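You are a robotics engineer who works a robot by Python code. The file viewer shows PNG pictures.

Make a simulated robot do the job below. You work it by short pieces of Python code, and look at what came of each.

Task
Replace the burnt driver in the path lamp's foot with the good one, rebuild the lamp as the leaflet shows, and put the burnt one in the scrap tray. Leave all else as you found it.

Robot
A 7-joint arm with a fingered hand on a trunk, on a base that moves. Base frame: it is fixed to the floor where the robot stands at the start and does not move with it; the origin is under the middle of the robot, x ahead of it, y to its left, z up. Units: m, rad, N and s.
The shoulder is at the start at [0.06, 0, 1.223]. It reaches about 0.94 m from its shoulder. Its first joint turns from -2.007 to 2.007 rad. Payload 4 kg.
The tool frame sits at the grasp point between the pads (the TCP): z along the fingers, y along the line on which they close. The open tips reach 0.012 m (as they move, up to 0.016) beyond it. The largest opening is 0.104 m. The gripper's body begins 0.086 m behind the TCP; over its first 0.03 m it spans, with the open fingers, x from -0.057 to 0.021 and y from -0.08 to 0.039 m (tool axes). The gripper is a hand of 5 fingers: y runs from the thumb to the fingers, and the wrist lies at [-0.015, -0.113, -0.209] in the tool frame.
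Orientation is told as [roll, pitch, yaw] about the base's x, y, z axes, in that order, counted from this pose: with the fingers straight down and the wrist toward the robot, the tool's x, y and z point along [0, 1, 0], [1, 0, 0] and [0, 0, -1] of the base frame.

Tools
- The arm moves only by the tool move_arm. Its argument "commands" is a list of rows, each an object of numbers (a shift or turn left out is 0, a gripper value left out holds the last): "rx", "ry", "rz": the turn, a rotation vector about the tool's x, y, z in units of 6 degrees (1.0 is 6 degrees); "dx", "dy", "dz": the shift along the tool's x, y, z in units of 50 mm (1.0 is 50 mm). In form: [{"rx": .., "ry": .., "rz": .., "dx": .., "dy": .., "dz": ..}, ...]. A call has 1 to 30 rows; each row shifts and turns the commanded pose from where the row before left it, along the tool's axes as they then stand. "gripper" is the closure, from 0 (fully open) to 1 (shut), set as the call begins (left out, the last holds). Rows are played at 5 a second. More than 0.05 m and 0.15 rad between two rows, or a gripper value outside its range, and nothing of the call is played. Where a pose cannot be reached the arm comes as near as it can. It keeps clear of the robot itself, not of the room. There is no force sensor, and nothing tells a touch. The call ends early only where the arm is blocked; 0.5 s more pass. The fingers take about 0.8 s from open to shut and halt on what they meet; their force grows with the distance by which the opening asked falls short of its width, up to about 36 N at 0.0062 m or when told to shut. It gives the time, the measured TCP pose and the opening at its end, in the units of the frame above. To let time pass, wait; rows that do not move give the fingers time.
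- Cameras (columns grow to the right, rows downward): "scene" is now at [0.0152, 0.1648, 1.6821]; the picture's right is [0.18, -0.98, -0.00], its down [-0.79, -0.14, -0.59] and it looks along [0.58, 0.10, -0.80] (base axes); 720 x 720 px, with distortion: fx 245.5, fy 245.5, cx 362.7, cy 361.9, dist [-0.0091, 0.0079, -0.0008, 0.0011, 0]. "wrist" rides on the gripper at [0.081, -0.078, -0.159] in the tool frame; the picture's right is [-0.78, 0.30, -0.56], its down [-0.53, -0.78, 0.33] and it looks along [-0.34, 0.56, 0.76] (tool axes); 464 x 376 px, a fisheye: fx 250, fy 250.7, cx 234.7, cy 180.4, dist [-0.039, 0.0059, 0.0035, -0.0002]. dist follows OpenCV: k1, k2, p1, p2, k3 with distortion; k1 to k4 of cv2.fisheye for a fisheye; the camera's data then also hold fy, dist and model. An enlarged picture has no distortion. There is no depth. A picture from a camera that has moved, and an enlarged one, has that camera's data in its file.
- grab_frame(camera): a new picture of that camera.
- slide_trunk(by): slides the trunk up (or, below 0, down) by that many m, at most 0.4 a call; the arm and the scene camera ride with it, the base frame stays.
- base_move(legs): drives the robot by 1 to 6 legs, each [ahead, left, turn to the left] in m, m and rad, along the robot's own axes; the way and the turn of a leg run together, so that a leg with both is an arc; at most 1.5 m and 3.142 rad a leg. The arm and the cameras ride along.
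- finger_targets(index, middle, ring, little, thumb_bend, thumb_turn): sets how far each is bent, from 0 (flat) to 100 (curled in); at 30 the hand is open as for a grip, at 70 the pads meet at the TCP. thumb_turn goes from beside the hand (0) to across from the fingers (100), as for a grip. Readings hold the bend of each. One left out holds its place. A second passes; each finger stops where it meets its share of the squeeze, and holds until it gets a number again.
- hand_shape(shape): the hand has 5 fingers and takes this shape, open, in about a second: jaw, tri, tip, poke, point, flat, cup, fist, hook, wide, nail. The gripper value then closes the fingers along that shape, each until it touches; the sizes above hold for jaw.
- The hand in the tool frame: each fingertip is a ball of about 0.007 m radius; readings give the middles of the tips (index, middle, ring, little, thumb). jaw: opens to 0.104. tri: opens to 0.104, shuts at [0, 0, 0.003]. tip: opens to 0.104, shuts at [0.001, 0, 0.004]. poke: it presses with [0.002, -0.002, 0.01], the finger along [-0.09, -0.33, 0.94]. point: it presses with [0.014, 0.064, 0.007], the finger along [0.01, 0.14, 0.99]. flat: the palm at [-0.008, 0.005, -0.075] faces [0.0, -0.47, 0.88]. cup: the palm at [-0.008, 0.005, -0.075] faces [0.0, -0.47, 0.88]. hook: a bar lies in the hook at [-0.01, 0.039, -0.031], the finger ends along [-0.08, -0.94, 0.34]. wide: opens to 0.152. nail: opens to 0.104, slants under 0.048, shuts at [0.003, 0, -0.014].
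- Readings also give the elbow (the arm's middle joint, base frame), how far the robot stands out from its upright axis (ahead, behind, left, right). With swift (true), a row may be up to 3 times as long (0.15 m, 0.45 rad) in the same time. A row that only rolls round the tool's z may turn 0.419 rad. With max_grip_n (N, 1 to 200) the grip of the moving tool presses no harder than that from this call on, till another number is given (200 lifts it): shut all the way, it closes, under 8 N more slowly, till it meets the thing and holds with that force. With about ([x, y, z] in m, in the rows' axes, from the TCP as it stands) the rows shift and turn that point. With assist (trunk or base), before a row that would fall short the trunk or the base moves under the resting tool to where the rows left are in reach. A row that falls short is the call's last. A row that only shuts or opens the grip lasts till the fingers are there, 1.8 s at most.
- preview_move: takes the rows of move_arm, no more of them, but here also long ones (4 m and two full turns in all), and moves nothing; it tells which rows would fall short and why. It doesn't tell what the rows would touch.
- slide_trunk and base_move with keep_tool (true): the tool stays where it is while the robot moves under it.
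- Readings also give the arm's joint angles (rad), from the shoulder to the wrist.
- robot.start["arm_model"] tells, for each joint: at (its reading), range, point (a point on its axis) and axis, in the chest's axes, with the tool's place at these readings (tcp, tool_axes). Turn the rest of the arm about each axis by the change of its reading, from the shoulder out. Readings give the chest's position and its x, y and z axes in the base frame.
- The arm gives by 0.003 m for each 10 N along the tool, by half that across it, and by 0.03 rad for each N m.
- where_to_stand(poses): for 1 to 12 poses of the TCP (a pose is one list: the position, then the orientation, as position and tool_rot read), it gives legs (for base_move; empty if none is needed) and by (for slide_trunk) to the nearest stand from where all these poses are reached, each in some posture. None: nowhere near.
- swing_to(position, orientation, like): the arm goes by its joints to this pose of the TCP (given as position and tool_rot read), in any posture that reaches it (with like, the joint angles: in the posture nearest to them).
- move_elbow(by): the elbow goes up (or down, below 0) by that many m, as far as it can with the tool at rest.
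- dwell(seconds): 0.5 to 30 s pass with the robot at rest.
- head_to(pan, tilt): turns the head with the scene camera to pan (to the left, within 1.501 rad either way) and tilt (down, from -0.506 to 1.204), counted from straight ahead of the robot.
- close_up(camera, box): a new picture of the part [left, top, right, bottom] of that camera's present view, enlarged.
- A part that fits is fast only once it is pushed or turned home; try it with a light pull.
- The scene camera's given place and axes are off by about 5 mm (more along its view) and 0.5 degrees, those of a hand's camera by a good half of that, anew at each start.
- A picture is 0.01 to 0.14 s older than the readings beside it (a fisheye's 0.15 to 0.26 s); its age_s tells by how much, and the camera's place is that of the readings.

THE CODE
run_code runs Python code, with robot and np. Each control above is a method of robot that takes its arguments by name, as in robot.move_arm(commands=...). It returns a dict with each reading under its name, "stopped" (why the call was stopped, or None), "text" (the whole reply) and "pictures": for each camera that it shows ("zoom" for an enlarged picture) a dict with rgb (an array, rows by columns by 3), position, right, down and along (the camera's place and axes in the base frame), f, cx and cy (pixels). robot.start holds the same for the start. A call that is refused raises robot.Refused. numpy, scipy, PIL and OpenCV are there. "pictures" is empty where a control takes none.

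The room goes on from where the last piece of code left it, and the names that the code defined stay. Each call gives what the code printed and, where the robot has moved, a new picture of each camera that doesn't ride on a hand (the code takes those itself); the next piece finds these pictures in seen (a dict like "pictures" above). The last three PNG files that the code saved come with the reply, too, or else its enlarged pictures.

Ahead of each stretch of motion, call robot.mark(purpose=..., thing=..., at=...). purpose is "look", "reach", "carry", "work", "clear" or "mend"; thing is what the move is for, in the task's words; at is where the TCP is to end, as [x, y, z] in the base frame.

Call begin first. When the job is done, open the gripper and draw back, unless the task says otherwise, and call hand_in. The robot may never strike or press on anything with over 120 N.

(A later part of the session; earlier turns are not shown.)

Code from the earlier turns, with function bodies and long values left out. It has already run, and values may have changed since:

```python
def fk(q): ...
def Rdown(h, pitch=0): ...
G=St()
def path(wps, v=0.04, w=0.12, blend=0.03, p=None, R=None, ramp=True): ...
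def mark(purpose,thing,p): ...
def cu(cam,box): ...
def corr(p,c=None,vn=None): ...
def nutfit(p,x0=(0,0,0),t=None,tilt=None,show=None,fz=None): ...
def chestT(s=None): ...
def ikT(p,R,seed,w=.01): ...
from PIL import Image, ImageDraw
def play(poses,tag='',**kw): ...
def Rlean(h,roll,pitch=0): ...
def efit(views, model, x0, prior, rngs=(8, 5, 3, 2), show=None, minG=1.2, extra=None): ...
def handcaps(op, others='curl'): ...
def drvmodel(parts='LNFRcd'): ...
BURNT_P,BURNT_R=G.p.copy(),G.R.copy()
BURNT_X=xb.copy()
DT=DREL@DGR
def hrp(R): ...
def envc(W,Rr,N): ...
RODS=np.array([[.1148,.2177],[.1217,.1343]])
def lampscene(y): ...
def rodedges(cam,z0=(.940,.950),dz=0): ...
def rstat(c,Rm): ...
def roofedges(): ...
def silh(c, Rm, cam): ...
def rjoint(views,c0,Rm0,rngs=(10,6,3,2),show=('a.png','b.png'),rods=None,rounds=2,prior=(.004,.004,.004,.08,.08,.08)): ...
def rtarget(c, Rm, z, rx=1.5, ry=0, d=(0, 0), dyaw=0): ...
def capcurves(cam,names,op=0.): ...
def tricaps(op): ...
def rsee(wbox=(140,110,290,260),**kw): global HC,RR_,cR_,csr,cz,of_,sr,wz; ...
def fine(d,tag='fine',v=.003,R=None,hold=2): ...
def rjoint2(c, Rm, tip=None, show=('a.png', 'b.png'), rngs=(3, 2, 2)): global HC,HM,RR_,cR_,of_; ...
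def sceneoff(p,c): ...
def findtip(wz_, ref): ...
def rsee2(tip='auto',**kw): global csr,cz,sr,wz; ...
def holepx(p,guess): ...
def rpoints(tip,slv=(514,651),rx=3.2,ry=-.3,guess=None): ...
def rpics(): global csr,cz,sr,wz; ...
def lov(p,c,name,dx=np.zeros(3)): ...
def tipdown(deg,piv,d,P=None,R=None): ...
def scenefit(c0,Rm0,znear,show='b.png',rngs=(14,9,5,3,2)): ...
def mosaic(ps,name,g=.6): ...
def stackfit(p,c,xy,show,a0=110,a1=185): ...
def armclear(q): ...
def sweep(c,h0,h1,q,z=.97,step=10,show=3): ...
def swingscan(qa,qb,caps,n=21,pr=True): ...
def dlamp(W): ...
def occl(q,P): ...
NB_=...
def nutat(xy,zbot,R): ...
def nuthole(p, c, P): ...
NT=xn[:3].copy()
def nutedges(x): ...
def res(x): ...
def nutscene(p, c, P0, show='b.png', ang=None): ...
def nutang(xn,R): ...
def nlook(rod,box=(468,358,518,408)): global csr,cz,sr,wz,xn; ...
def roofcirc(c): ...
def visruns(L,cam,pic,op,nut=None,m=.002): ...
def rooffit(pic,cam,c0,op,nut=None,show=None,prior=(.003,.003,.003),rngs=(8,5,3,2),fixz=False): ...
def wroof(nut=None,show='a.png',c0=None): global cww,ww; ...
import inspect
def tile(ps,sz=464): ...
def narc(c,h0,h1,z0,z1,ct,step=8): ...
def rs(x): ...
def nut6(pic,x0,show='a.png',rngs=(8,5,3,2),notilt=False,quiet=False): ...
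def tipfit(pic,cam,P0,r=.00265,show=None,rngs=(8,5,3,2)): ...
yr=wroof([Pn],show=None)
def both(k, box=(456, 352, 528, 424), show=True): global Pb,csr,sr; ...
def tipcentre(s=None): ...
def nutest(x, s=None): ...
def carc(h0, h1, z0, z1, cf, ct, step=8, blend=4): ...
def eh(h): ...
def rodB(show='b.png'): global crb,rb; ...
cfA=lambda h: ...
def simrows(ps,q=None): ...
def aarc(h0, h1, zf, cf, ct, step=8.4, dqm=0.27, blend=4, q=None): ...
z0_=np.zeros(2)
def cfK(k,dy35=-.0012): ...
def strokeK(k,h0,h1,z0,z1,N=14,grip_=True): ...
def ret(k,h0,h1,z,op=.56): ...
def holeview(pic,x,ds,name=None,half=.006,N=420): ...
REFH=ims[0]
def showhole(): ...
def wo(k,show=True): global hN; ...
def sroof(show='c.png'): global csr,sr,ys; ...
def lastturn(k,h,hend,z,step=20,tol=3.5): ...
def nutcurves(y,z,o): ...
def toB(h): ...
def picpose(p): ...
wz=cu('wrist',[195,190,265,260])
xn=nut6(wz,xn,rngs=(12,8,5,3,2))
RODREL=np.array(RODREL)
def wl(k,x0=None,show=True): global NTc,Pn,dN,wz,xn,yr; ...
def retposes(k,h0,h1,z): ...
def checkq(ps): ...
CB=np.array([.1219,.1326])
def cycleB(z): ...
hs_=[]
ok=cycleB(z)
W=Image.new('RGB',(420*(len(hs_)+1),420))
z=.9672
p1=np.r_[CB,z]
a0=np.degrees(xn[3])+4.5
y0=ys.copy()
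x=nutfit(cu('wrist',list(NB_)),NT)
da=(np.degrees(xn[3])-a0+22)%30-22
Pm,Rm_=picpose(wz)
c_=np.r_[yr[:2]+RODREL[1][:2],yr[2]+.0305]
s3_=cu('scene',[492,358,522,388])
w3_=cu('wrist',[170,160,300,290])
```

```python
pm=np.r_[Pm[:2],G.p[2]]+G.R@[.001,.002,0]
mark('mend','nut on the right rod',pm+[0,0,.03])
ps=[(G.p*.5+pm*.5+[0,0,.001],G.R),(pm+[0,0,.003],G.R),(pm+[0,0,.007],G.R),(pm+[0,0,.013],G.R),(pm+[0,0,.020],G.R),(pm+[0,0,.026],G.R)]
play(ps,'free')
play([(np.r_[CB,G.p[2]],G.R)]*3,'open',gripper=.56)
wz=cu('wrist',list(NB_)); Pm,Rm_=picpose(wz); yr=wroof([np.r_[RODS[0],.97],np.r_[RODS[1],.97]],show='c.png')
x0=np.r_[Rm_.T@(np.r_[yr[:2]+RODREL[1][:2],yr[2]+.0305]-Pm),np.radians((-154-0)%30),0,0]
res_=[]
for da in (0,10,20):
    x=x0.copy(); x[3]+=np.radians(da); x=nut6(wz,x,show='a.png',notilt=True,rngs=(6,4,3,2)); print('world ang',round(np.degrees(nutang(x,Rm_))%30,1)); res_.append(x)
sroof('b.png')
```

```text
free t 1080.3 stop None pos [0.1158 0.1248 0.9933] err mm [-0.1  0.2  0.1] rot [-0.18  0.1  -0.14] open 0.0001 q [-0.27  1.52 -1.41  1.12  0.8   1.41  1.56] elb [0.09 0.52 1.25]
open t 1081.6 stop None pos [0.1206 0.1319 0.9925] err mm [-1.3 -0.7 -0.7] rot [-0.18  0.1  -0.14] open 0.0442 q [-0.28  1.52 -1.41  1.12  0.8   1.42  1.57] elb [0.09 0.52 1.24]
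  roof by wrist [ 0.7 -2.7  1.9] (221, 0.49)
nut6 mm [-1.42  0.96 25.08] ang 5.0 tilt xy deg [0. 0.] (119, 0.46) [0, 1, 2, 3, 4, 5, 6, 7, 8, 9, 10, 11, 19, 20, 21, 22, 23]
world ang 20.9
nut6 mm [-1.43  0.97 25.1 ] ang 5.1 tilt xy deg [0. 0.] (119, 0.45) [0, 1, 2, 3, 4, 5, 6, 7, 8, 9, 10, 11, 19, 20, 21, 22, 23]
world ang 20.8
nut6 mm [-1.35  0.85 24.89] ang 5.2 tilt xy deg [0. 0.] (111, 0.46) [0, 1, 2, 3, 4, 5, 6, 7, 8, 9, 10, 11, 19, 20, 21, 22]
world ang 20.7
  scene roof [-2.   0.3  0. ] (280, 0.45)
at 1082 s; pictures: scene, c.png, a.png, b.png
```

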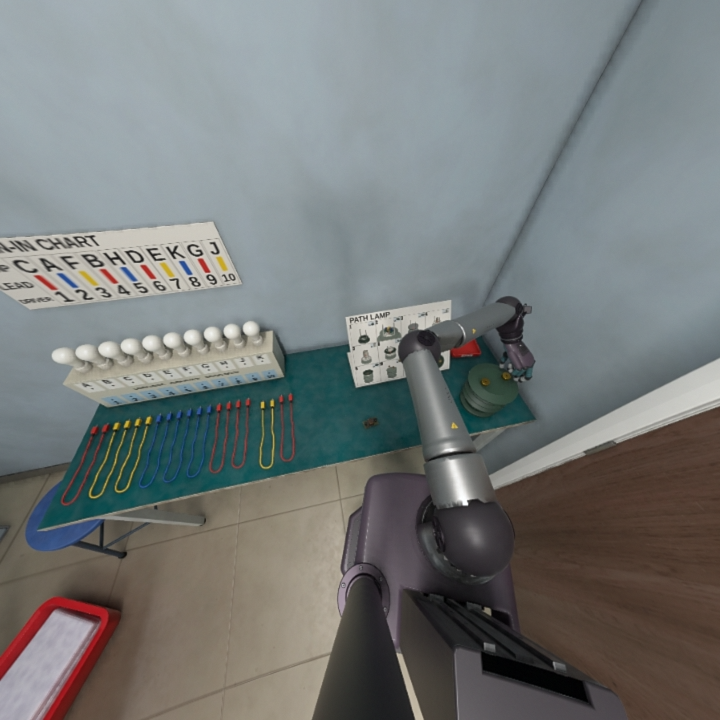

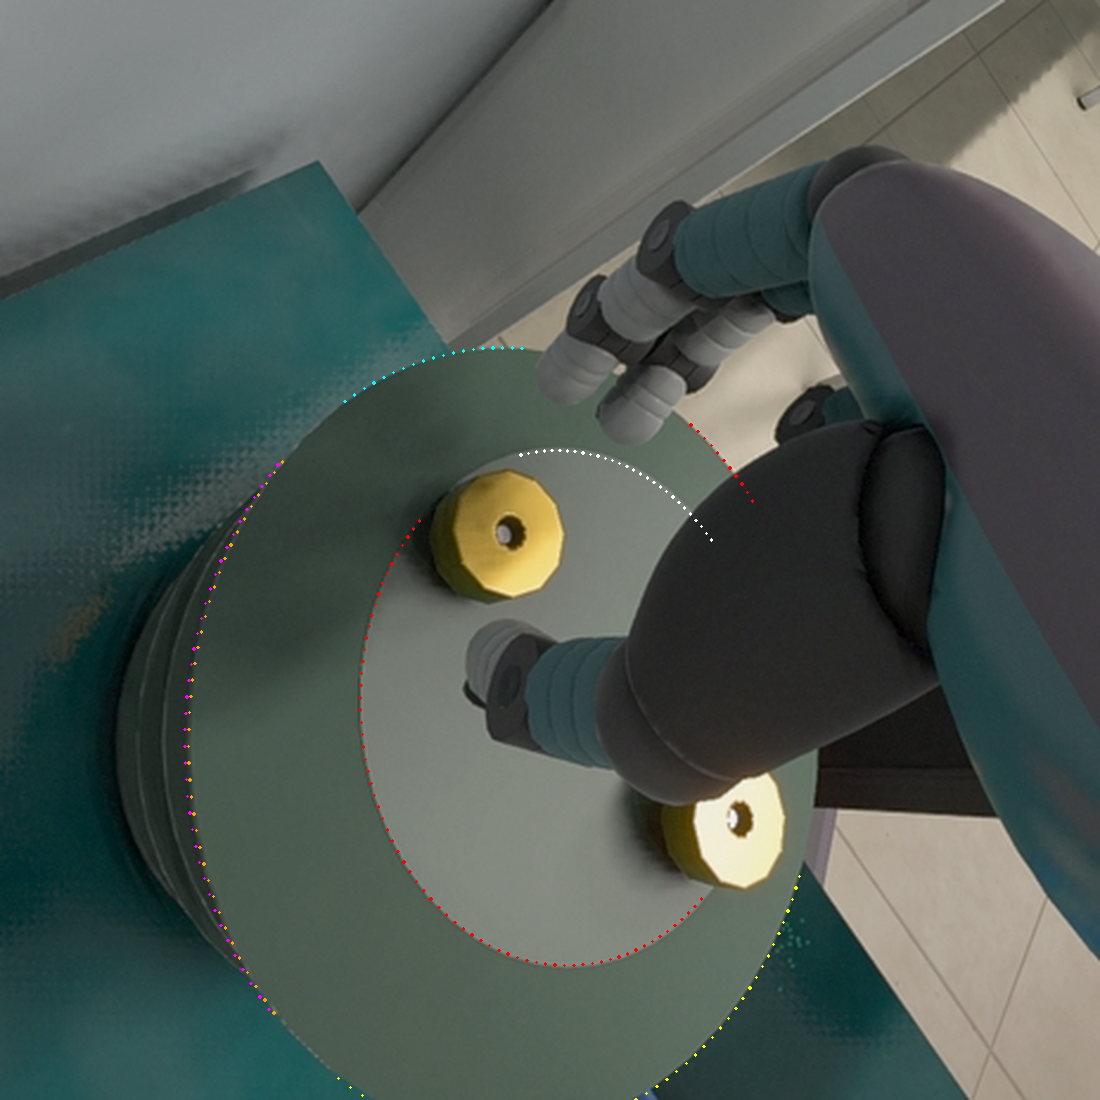

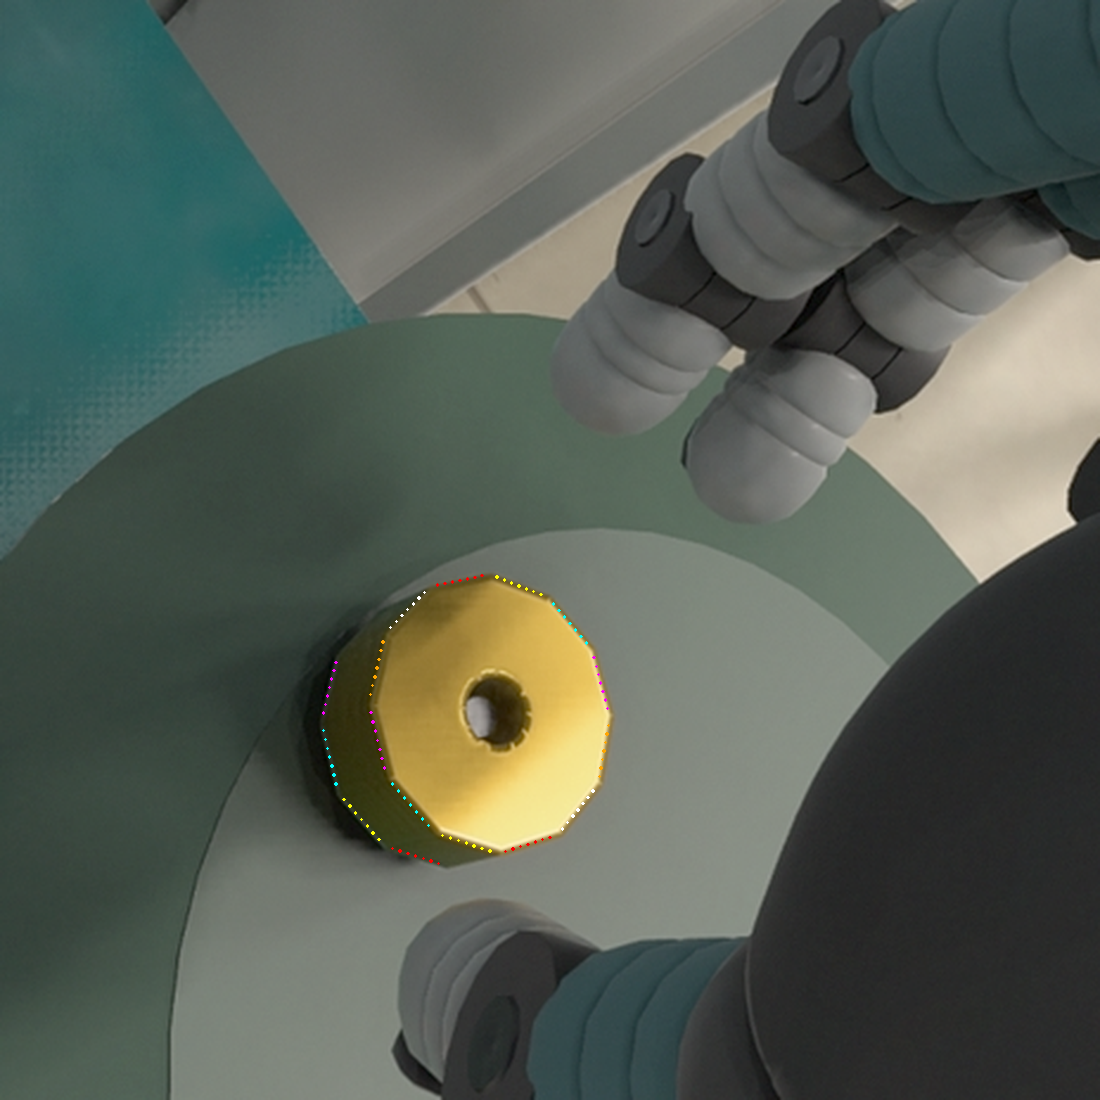

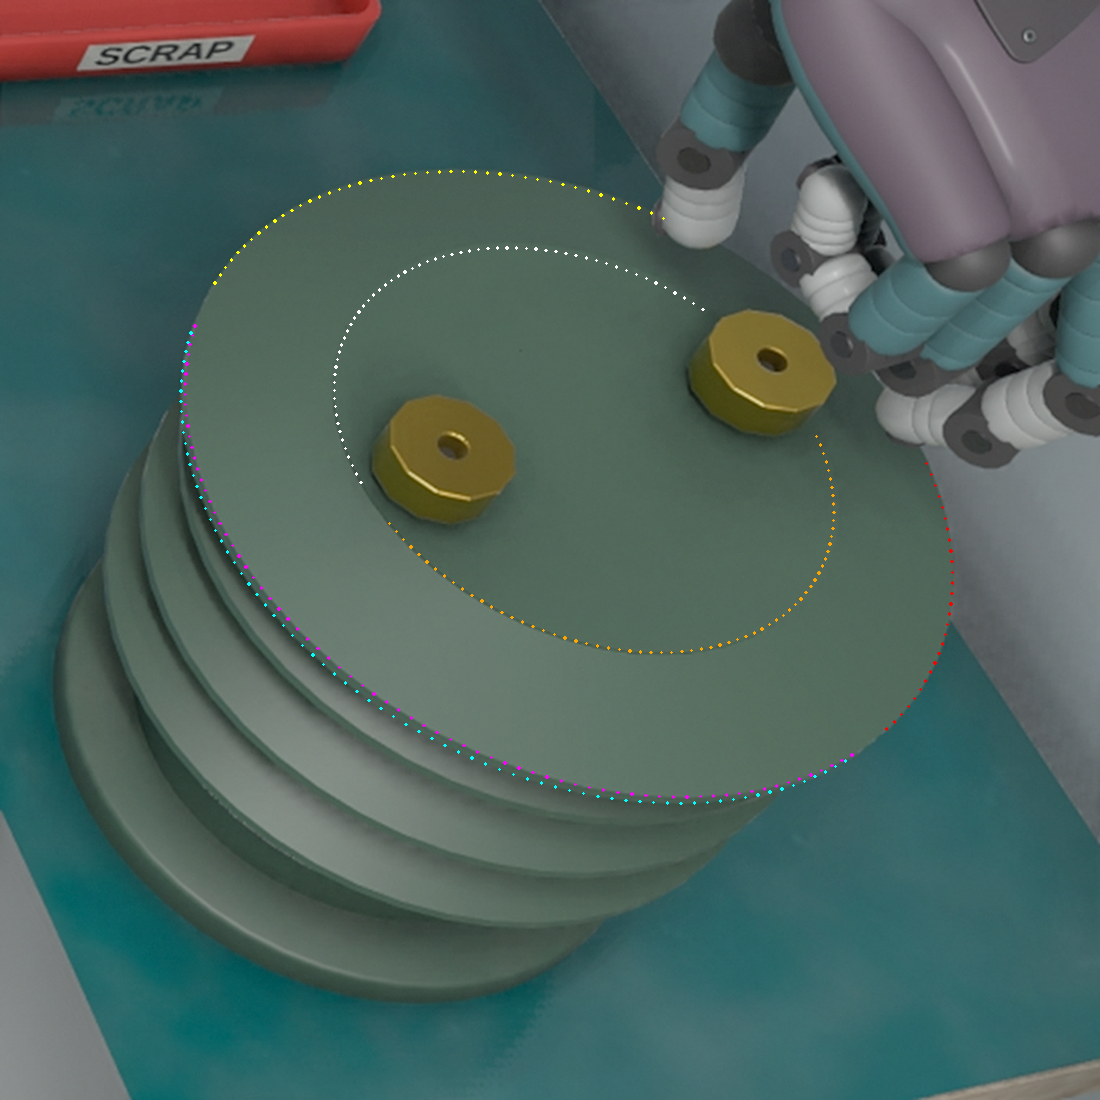

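```python
print((Rm_@x[:3]*1e3).round(1))
p1=np.r_[G.p[:2]+(Rm_@x[:3])[:2]-(Rdown(-142)@np.array([.0005,-.001,0]))[:2],.9682]; print(p1)
mark('reach','nut on the right rod',p1)
ps=path([(np.r_[p1[:2],.983],Rdown(-145),.006),(p1,Rdown(-142),.005)],w=.08); play(ps+[ps[-1]],'down')
wl(1,x0=np.r_[.0005,-.001,-.001,np.radians(17),0,0])
```

```text
[ -1.3   0.8 -24.9]
[0.1195 0.1332 0.9682]
down t 1083.2 stop None pos [0.1202 0.1341 0.9706] err mm [0.7 0.9 2.4] rot [ 0.02  0.16 -0.1 ] open 0.045 q [-0.35  1.54 -1.38  1.23  0.83  1.23  1.39] elb [0.09 0.55 1.24]
nut6 mm [0.9  0.11 1.72] ang 16.5 tilt xy deg [2.4 0.1] (111, 0.39) [0, 1, 2, 3, 4, 5, 6, 7, 8, 9, 10, 11, 20, 21, 22, 23]
  roof by wrist [ 0.7 -1.4  0.2] (183, 0.35)
  top [0.1219 0.1324 0.9677] over roof mm 28.7 nut-rod [-1.3 -0.3] world ang 21.4 tips [-3.  -0.5] TCP err [2.  0.1 1.2] poses agree [0. 0. 0.]
at 1083 s; pictures: scene, a.png, c.png
```

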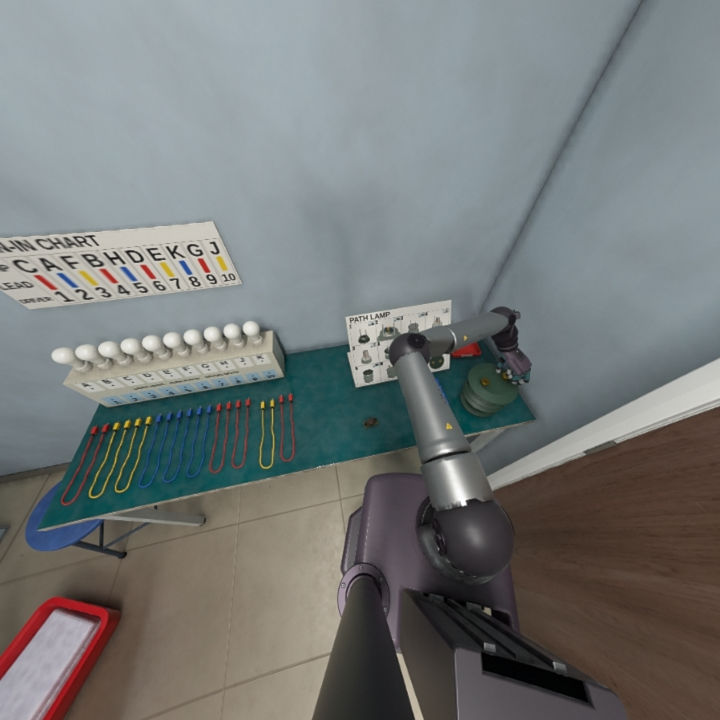

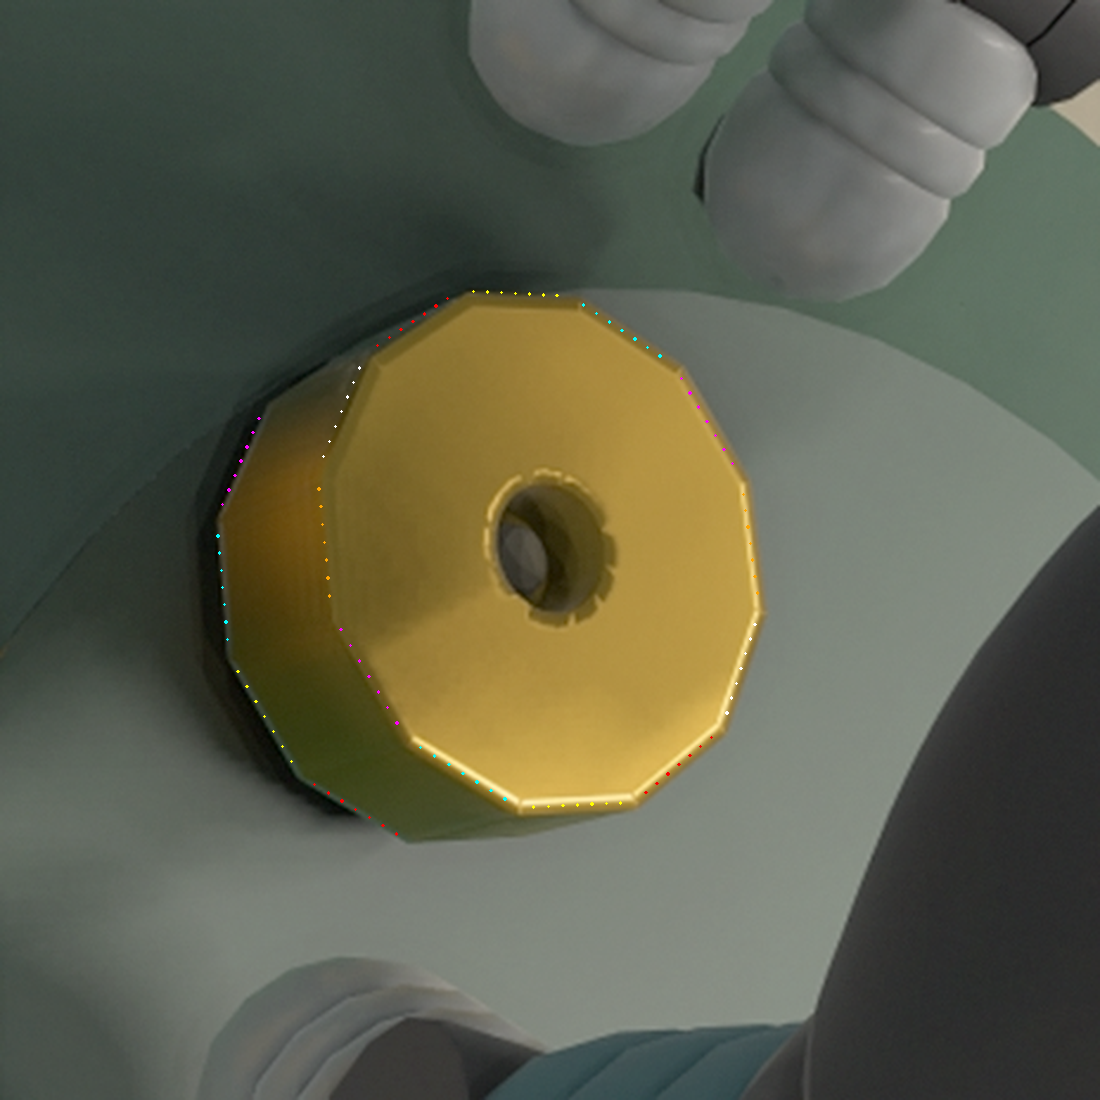

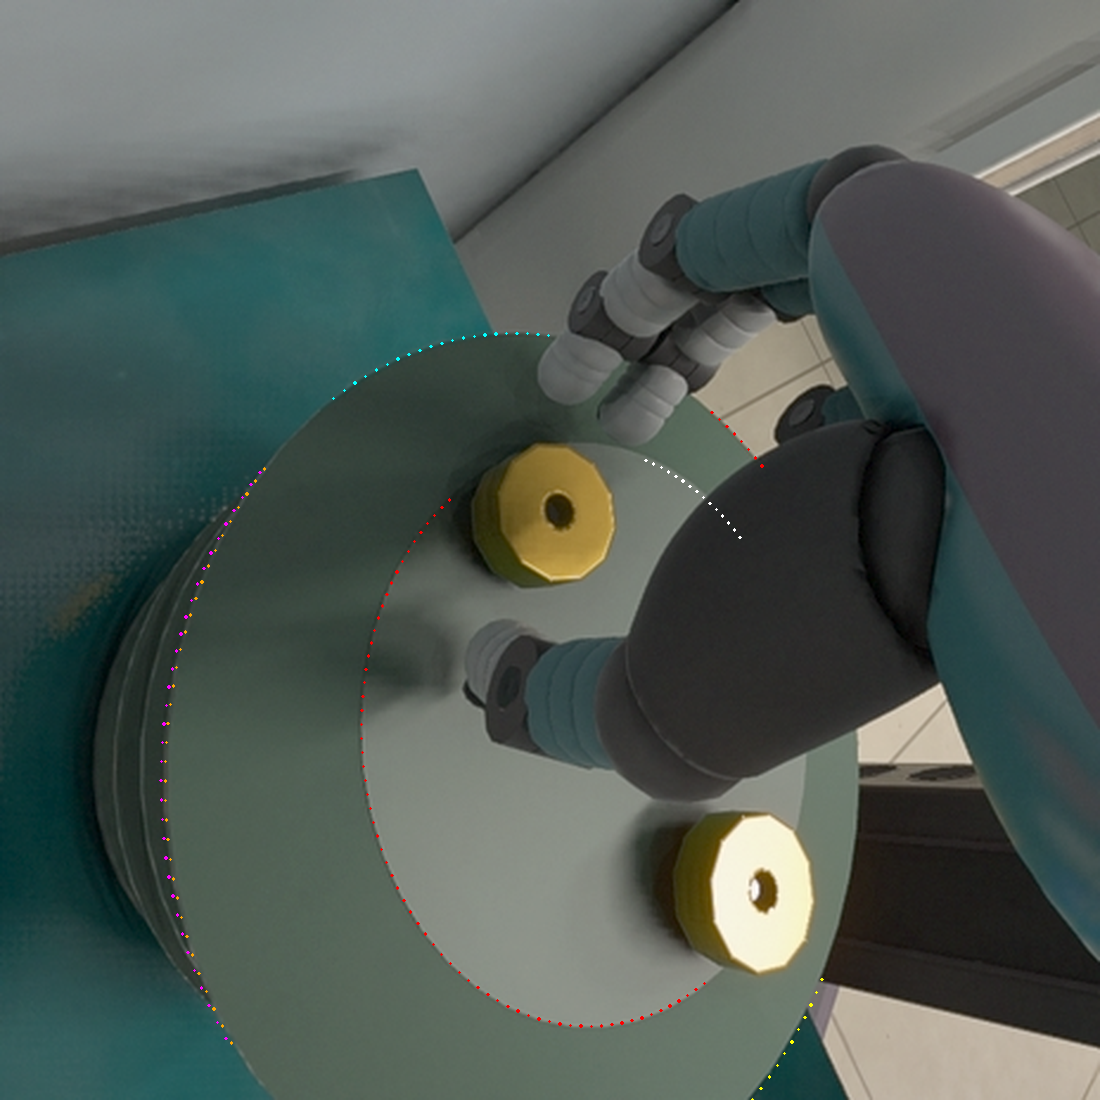

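```python
showhole(); p1=G.p+[0,0,-.0025]; mark('work','nut on the right rod',p1)
play([(p1,G.R)],'low'); y0=ys.copy()
play([(p1,Rdown(h)) for h in (-142,-145,-149,-153,-156,-156)],'snug',gripper=1.0,max_grip_n=24)
wl(1,x0=np.r_[0,-.0015,-.002,np.radians(6),0,0]); sroof(); print((ys-y0)*1e3)
```

```text
low t 1083.8 stop None pos [0.1194 0.1328 0.9676] err mm [-0.1 -0.4  1.9] rot [ 0.02  0.16 -0.1 ] open 0.045 q [-0.35  1.54 -1.38  1.23  0.83  1.23  1.39] elb [0.09 0.55 1.24]
snug t 1086.5 stop None pos [0.1204 0.1319 0.9664] err mm [ 0.9 -1.2  0.7] rot [0.08 0.1  0.37] open 0.0161 q [-0.27  1.55 -1.38  1.1   0.81  1.41  1.62] elb [0.09 0.52 1.23]
nut6 mm [-0.41 -1.63 -3.44] ang 2.9 tilt xy deg [-1.6  4.6] (70, 0.36) [0, 2, 4, 5, 6, 10, 11, 12, 22, 23]
  roof by wrist [ 0.8 -1.2  0.4] (188, 0.56)
  top [0.123  0.1334 0.9693] over roof mm 30.1 nut-rod [-0.3  0.4] world ang 21.5 tips [-0.9 -0.9] TCP err [ 2.2 -0.8  0.1] poses agree [0. 0. 0.]
  scene roof [-1.9  0.4  0. ] (286, 0.48)
[0.0328 0.0792 0.    ]
at 1087 s; pictures: scene, b.png, a.png, c.png
```

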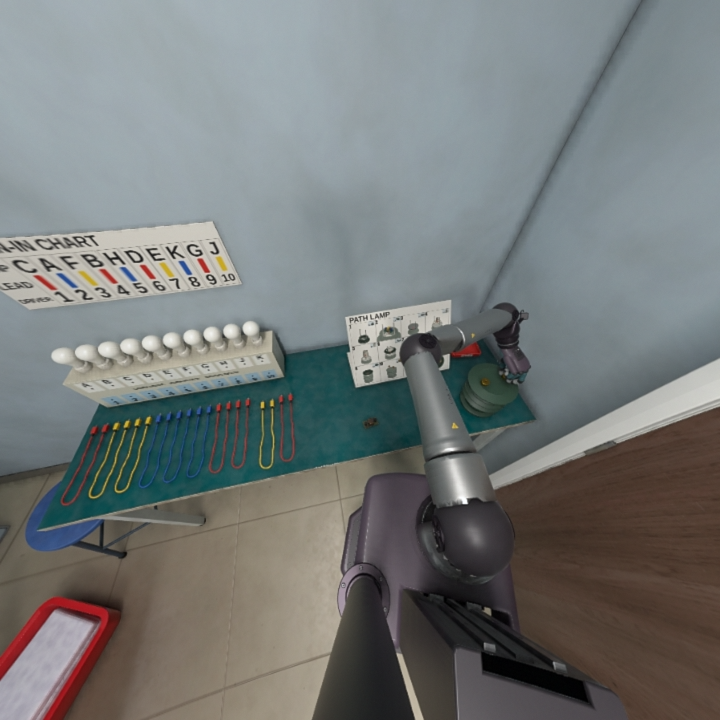

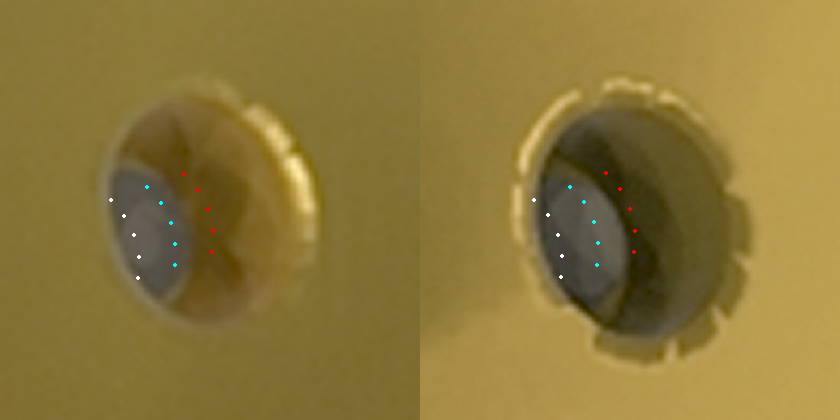

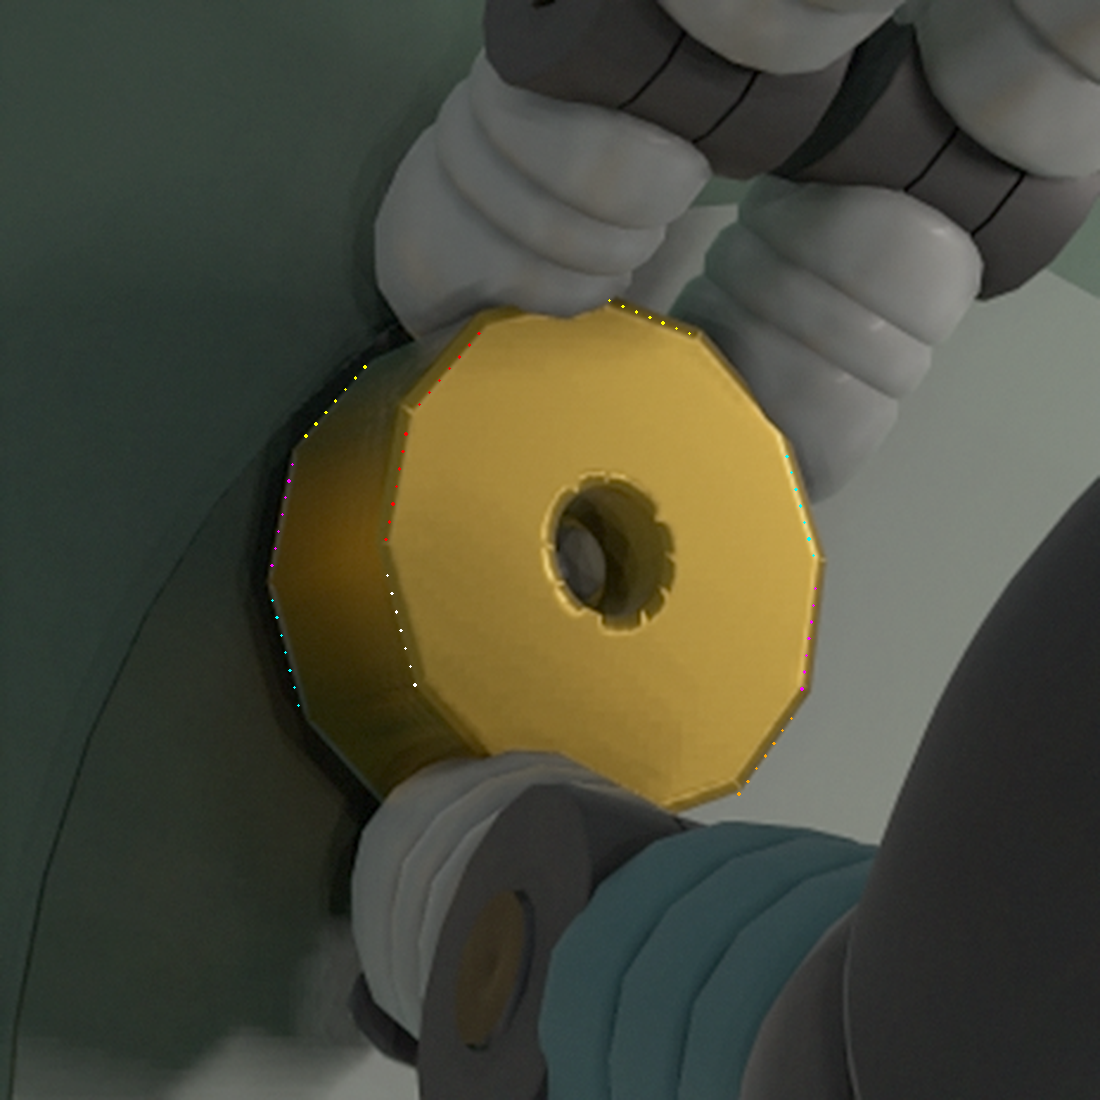

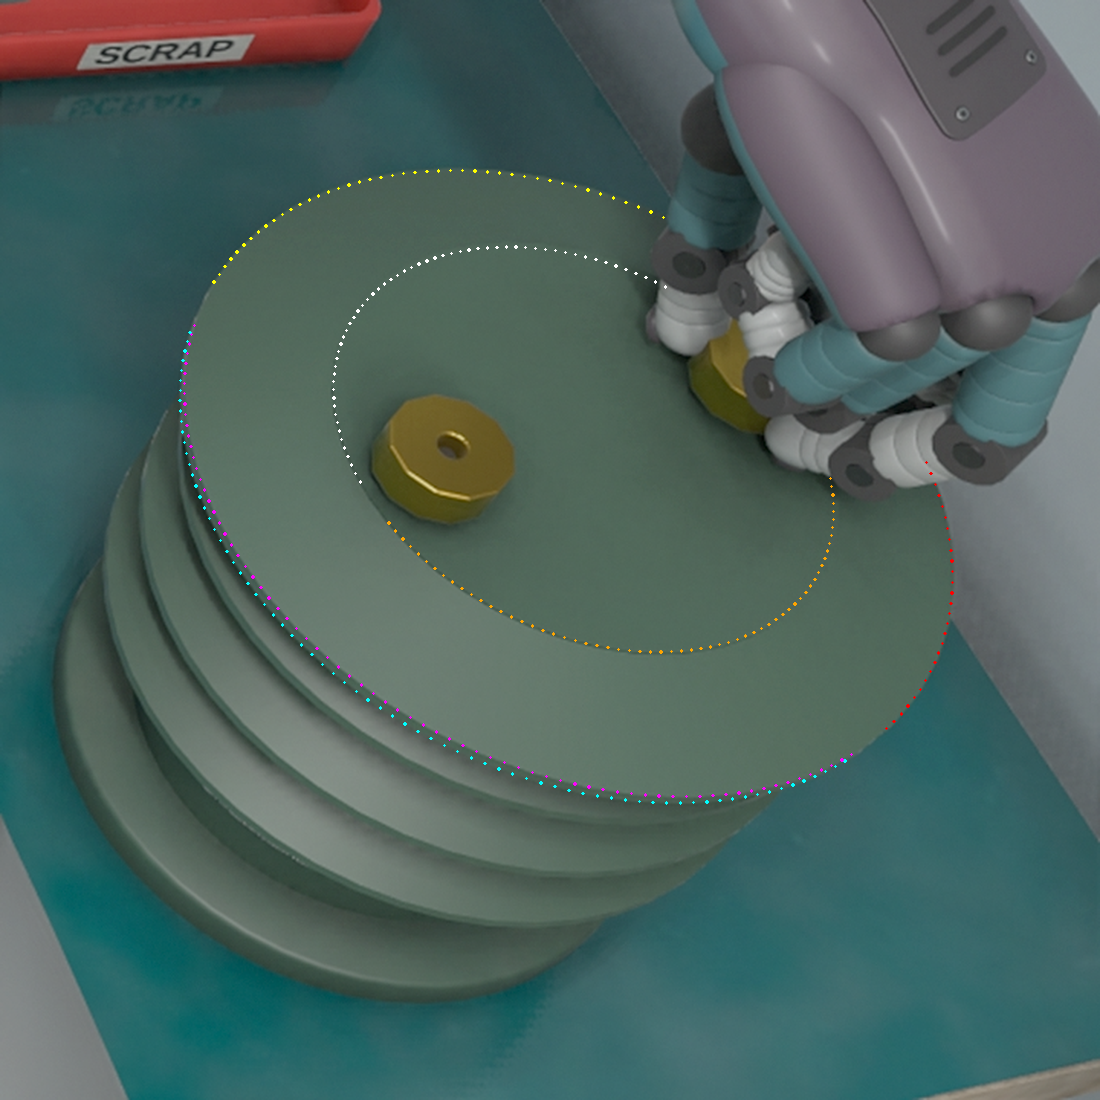

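```python
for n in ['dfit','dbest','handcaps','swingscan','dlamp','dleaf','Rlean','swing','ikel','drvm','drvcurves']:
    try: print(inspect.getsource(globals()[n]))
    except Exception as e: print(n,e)
print(BURNT_P,hrp(BURNT_R),BURNT_X,DT)
sD=cu('scene',[345,385,415,455]); sT=cu('scene',[440,322,492,374]); Image.fromarray(sT['rgb']).resize((1100,1100),Image.LANCZOS).save('b.png')
```

```text
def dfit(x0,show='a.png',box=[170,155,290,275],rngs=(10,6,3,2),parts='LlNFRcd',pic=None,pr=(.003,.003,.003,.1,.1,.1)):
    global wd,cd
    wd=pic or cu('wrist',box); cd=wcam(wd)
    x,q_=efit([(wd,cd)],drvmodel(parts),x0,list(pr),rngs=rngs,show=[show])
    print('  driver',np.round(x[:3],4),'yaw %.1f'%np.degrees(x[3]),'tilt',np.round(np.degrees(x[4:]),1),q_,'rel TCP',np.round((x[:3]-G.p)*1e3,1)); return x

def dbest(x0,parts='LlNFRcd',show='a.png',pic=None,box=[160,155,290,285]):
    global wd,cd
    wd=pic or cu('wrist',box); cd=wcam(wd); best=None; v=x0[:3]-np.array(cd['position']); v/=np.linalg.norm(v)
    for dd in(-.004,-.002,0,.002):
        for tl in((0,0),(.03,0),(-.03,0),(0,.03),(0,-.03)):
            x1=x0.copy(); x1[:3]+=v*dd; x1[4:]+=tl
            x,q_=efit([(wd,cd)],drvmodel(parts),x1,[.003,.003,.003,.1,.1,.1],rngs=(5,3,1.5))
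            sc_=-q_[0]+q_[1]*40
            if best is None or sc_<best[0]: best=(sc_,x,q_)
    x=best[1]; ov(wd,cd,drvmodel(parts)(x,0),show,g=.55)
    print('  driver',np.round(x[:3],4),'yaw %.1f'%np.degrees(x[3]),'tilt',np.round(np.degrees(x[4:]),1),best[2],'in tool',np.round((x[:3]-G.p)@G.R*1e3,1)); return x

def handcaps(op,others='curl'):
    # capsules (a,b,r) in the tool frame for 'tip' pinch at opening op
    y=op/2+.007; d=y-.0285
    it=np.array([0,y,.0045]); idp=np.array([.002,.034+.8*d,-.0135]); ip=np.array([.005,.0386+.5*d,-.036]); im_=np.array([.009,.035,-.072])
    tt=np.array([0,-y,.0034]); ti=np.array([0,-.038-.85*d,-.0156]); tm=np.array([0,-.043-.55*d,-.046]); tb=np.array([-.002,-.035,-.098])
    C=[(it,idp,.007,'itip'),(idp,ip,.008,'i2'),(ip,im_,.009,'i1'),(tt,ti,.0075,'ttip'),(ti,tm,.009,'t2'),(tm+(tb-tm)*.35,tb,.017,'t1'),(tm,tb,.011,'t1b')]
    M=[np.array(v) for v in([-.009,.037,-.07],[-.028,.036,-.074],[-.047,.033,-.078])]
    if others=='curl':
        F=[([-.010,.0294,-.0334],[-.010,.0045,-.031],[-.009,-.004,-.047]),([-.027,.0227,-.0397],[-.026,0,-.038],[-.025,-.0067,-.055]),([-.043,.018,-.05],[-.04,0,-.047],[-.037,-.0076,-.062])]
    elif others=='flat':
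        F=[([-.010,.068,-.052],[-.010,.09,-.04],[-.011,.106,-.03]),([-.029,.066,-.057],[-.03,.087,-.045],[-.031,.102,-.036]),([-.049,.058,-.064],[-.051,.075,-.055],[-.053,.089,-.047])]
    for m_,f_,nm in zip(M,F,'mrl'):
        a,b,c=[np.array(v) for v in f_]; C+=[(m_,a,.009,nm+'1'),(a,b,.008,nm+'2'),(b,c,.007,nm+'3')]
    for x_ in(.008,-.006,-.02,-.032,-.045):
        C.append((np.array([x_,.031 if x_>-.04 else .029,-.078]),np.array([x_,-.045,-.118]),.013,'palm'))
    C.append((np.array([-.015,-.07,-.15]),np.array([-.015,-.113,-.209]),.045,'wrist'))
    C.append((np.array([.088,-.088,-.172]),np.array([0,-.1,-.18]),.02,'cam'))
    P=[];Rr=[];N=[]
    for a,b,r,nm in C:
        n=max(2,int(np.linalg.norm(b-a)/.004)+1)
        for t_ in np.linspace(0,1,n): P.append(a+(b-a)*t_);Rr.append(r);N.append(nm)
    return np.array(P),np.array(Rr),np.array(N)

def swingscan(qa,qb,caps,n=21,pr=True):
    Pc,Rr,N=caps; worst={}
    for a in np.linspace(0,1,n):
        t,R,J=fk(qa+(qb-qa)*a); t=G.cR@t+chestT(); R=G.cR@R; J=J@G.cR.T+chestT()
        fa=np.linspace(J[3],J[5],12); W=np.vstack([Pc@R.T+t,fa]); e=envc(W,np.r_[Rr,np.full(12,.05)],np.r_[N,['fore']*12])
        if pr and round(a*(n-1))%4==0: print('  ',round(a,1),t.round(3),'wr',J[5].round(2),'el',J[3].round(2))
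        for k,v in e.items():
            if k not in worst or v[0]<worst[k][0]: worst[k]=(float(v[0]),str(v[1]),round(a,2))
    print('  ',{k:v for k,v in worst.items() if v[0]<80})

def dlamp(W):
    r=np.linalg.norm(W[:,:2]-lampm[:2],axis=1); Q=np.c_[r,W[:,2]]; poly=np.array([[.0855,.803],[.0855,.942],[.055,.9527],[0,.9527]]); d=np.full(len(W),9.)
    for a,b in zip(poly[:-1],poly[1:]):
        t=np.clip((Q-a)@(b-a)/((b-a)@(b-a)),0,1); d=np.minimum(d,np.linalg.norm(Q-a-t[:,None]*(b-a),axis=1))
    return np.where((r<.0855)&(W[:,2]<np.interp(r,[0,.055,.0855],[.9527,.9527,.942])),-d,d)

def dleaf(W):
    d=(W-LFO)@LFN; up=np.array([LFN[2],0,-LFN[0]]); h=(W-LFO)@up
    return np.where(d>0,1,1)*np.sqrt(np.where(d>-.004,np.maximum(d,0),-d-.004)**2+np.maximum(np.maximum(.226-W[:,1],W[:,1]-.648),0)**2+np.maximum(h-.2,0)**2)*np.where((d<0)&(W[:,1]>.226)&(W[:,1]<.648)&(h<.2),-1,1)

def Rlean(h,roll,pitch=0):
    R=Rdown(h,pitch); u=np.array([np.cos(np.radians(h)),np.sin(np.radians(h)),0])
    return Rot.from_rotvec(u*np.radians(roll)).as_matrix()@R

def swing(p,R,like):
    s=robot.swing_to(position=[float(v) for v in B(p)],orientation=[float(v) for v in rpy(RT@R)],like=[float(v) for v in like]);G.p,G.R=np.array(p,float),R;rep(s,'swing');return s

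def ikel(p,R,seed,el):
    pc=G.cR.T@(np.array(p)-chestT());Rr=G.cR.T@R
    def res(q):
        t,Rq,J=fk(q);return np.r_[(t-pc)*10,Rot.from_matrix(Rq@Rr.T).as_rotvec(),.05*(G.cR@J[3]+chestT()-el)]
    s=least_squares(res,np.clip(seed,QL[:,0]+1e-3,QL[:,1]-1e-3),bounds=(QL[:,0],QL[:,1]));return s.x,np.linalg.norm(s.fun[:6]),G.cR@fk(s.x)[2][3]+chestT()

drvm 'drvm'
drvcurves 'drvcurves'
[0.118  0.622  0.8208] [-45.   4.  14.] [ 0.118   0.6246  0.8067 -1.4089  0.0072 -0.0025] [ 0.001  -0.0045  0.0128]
at 1087 s; pictures: b.png
```

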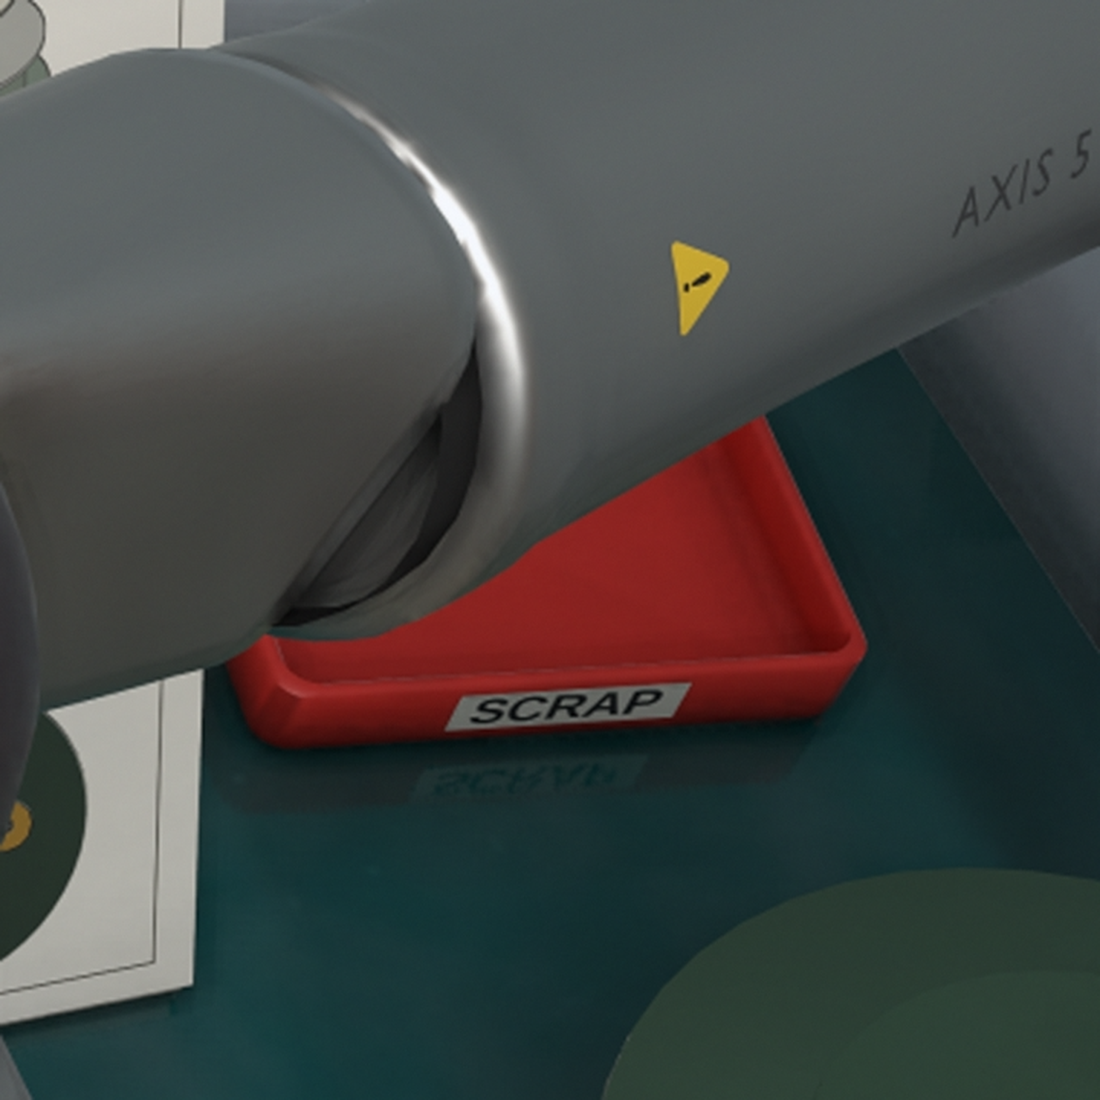

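```python
def dnuts(W):
    d=np.full(len(W),9.)
    for r_ in RODS: d=np.minimum(d,np.hypot(np.maximum(np.linalg.norm(W[:,:2]-np.array(r_),axis=1)-.0145,0),np.maximum(W[:,2]-.971,0)+np.maximum(.95-W[:,2],0)))
    return d
def armscan(poses,caps,q=None,pr=True,skipk=()):
    q=np.array(G.s['joint angles']) if q is None else q; Pc,Rr,N=caps; worst={}; emax=0; dq=0
    for i,(P_,R_) in enumerate(poses):
        q1,e=ikT(P_,R_,q); dq=max(dq,np.abs(q1-q).max()) if i else 0; q=q1; emax=max(emax,e)
        J=fk(q)[2]@G.cR.T+chestT(); fa=np.linspace(J[3],J[5],14); W=np.vstack([Pc@R_.T+P_,fa]); R2=np.r_[Rr,np.full(14,.05)]; N2=np.r_[N,['fore']*14]
        e=envc(W,R2,N2); d=dnuts(W)-R2; e['nuts']=(round(d.min()*1e3,1),N2[d.argmin()])
        for k,v in e.items():
            if k not in worst or v[0]<worst[k][0]: worst[k]=(float(v[0]),str(v[1]),i)
    if pr: print('  ik',round(emax,4),'dq',round(dq,2),'q',q.round(2),'el',J[3].round(2),{k:v for k,v in worst.items() if v[0]<60 and k not in skipk})
    return q,worst
qs=np.array([.7,1.2,.3,.8,.2,0,-.6]); caps=handcaps(.03)
for pitch in (6,14,22):
    for h in (-45,-35,-25,-15,-5):
        R_=Rlean(h,4,pitch); P_=np.array([.378,.122,.825]); print(pitch,h,end=''); armscan([(P_,R_)]*2,caps,qs,skipk=('table','scrap','rods'))
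```

```text
6 -45  ik 0.0004 dq 0.0 q [ 0.14  1.57 -0.26  0.63  0.32  0.2   0.1 ] el [0.05 0.38 1.22] {'leaf': (6.4, 'cam', 0), 'lamp': (47.7, 'wrist', 0)}
6 -35  ik 0.0002 dq 0.0 q [ 0.27  1.58  0.05  0.6   0.24  0.22 -0.25] el [0.02 0.34 1.22] {'leaf': (25.4, 'cam', 0), 'lamp': (40.8, 'wrist', 0)}
6 -25  ik 0.0002 dq 0.0 q [ 0.37  1.63  0.29  0.52  0.18  0.32 -0.56] el [-0.    0.32  1.2 ] {'leaf': (43.4, 'cam', 0), 'lamp': (38.3, 'fore', 0)}
6 -15  ik 0.0003 dq 0.0 q [ 0.4   1.7   0.42  0.36  0.2   0.5  -0.83] el [-0.01  0.31  1.18] {'leaf': (59.8, 'cam', 0), 'lamp': (39.9, 'fore', 0), 'nuts': (49.9, 'fore', 0)}
6 -5  ik 0.0203 dq 0.0 q [ 0.36  1.85  0.41  0.03  0.29  0.76 -1.01] el [-0.01  0.33  1.13] {'lamp': (39.1, 'fore', 0), 'nuts': (38.6, 'fore', 0)}
14 -45  ik 0.0006 dq 0.0 q [ 0.14  1.54 -0.18  0.78  0.69 -0.06 -0.33] el [0.05 0.38 1.23] {'leaf': (10.6, 'cam', 0), 'lamp': (24.2, 'fore', 0), 'nuts': (58.6, 'fore', 0)}
14 -35  ik 0.0001 dq 0.0 q [ 0.35  1.55  0.24  0.76  0.31 -0.04 -0.52] el [0.   0.32 1.23] {'leaf': (31.9, 'cam', 0), 'lamp': (13.6, 'fore', 0), 'nuts': (41.7, 'fore', 0)}
14 -25  ik 0.0001 dq 0.0 q [ 0.49  1.62  0.55  0.69  0.11  0.08 -0.77] el [-0.03  0.29  1.2 ] {'leaf': (51.6, 'cam', 0), 'lamp': (9.7, 'fore', 0), 'nuts': (34.4, 'fore', 0)}
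14 -15  ik 0.0002 dq 0.0 q [ 0.53  1.69  0.69  0.57  0.16  0.28 -1.07] el [-0.05  0.28  1.18] {'lamp': (10.3, 'fore', 0), 'nuts': (21.7, 'fore', 1)}
14 -5  ik 0.0004 dq 0.0 q [ 0.48  1.77  0.64  0.33  0.3   0.56 -1.26] el [-0.04  0.3   1.15] {'lamp': (15.7, 'fore', 0), 'nuts': (16.1, 'fore', 0)}
22 -45  ik 0.0001 dq 0.0 q [ 0.34  1.56  0.3   0.86  0.49 -0.37 -0.62] el [0.01 0.33 1.23] {'leaf': (11.7, 'cam', 0), 'lamp': (2.1, 'fore', 0), 'nuts': (33.5, 'fore', 0)}
22 -35  ik 0.0001 dq 0.0 q [ 0.47  1.6   0.49  0.85  0.06 -0.27 -0.54] el [-0.03  0.3   1.21] {'leaf': (35.0, 'cam', 0), 'lamp': (-14.1, 'fore', 0), 'nuts': (11.9, 'fore', 1)}
22 -25  ik 0.0004 dq 0.0 q [ 0.63  1.72  0.86  0.79 -0.22 -0.09 -0.78] el [-0.07  0.27  1.17] {'leaf': (56.4, 'cam', 0), 'lamp': (-19.8, 'fore', 1), 'nuts': (0.6, 'fore', 1)}
22 -15  ik 0.0004 dq 0.0 q [ 0.67  1.8   1.05  0.67 -0.01  0.16 -1.29] el [-0.09  0.26  1.14] {'lamp': (-20.0, 'fore', 1), 'nuts': (-10.3, 'fore', 1)}
22 -5  ik 0.0003 dq 0.0 q [ 0.59  1.8   0.9   0.47  0.3   0.45 -1.53] el [-0.07  0.28  1.14] {'lamp': (-14.7, 'fore', 1), 'nuts': (-15.7, 'fore', 1)}
at 1087 s; pictures: none, as the robot has not moved
```

```python
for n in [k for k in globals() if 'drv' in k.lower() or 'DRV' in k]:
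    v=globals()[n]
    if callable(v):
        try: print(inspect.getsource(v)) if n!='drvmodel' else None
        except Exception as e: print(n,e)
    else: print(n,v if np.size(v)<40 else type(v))
cD=corr(sD); xD,stt=efit([(sD,cD)],drvmodel('LlNFRcd'),BURNT_X,[.004,.004,.0003,.1,.002,.002],rngs=(12,8,5,3,2),show=['a.png']); print(xD,np.degrees(xD[3]),stt)
im=Image.open('a.png'); im.crop((230,430,600,740)).resize((1110,930),Image.LANCZOS).save('a.png')
```

```text
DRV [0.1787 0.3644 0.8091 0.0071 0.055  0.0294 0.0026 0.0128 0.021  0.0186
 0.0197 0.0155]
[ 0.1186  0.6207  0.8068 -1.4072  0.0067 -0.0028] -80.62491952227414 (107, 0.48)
at 1087 s; pictures: a.png
```

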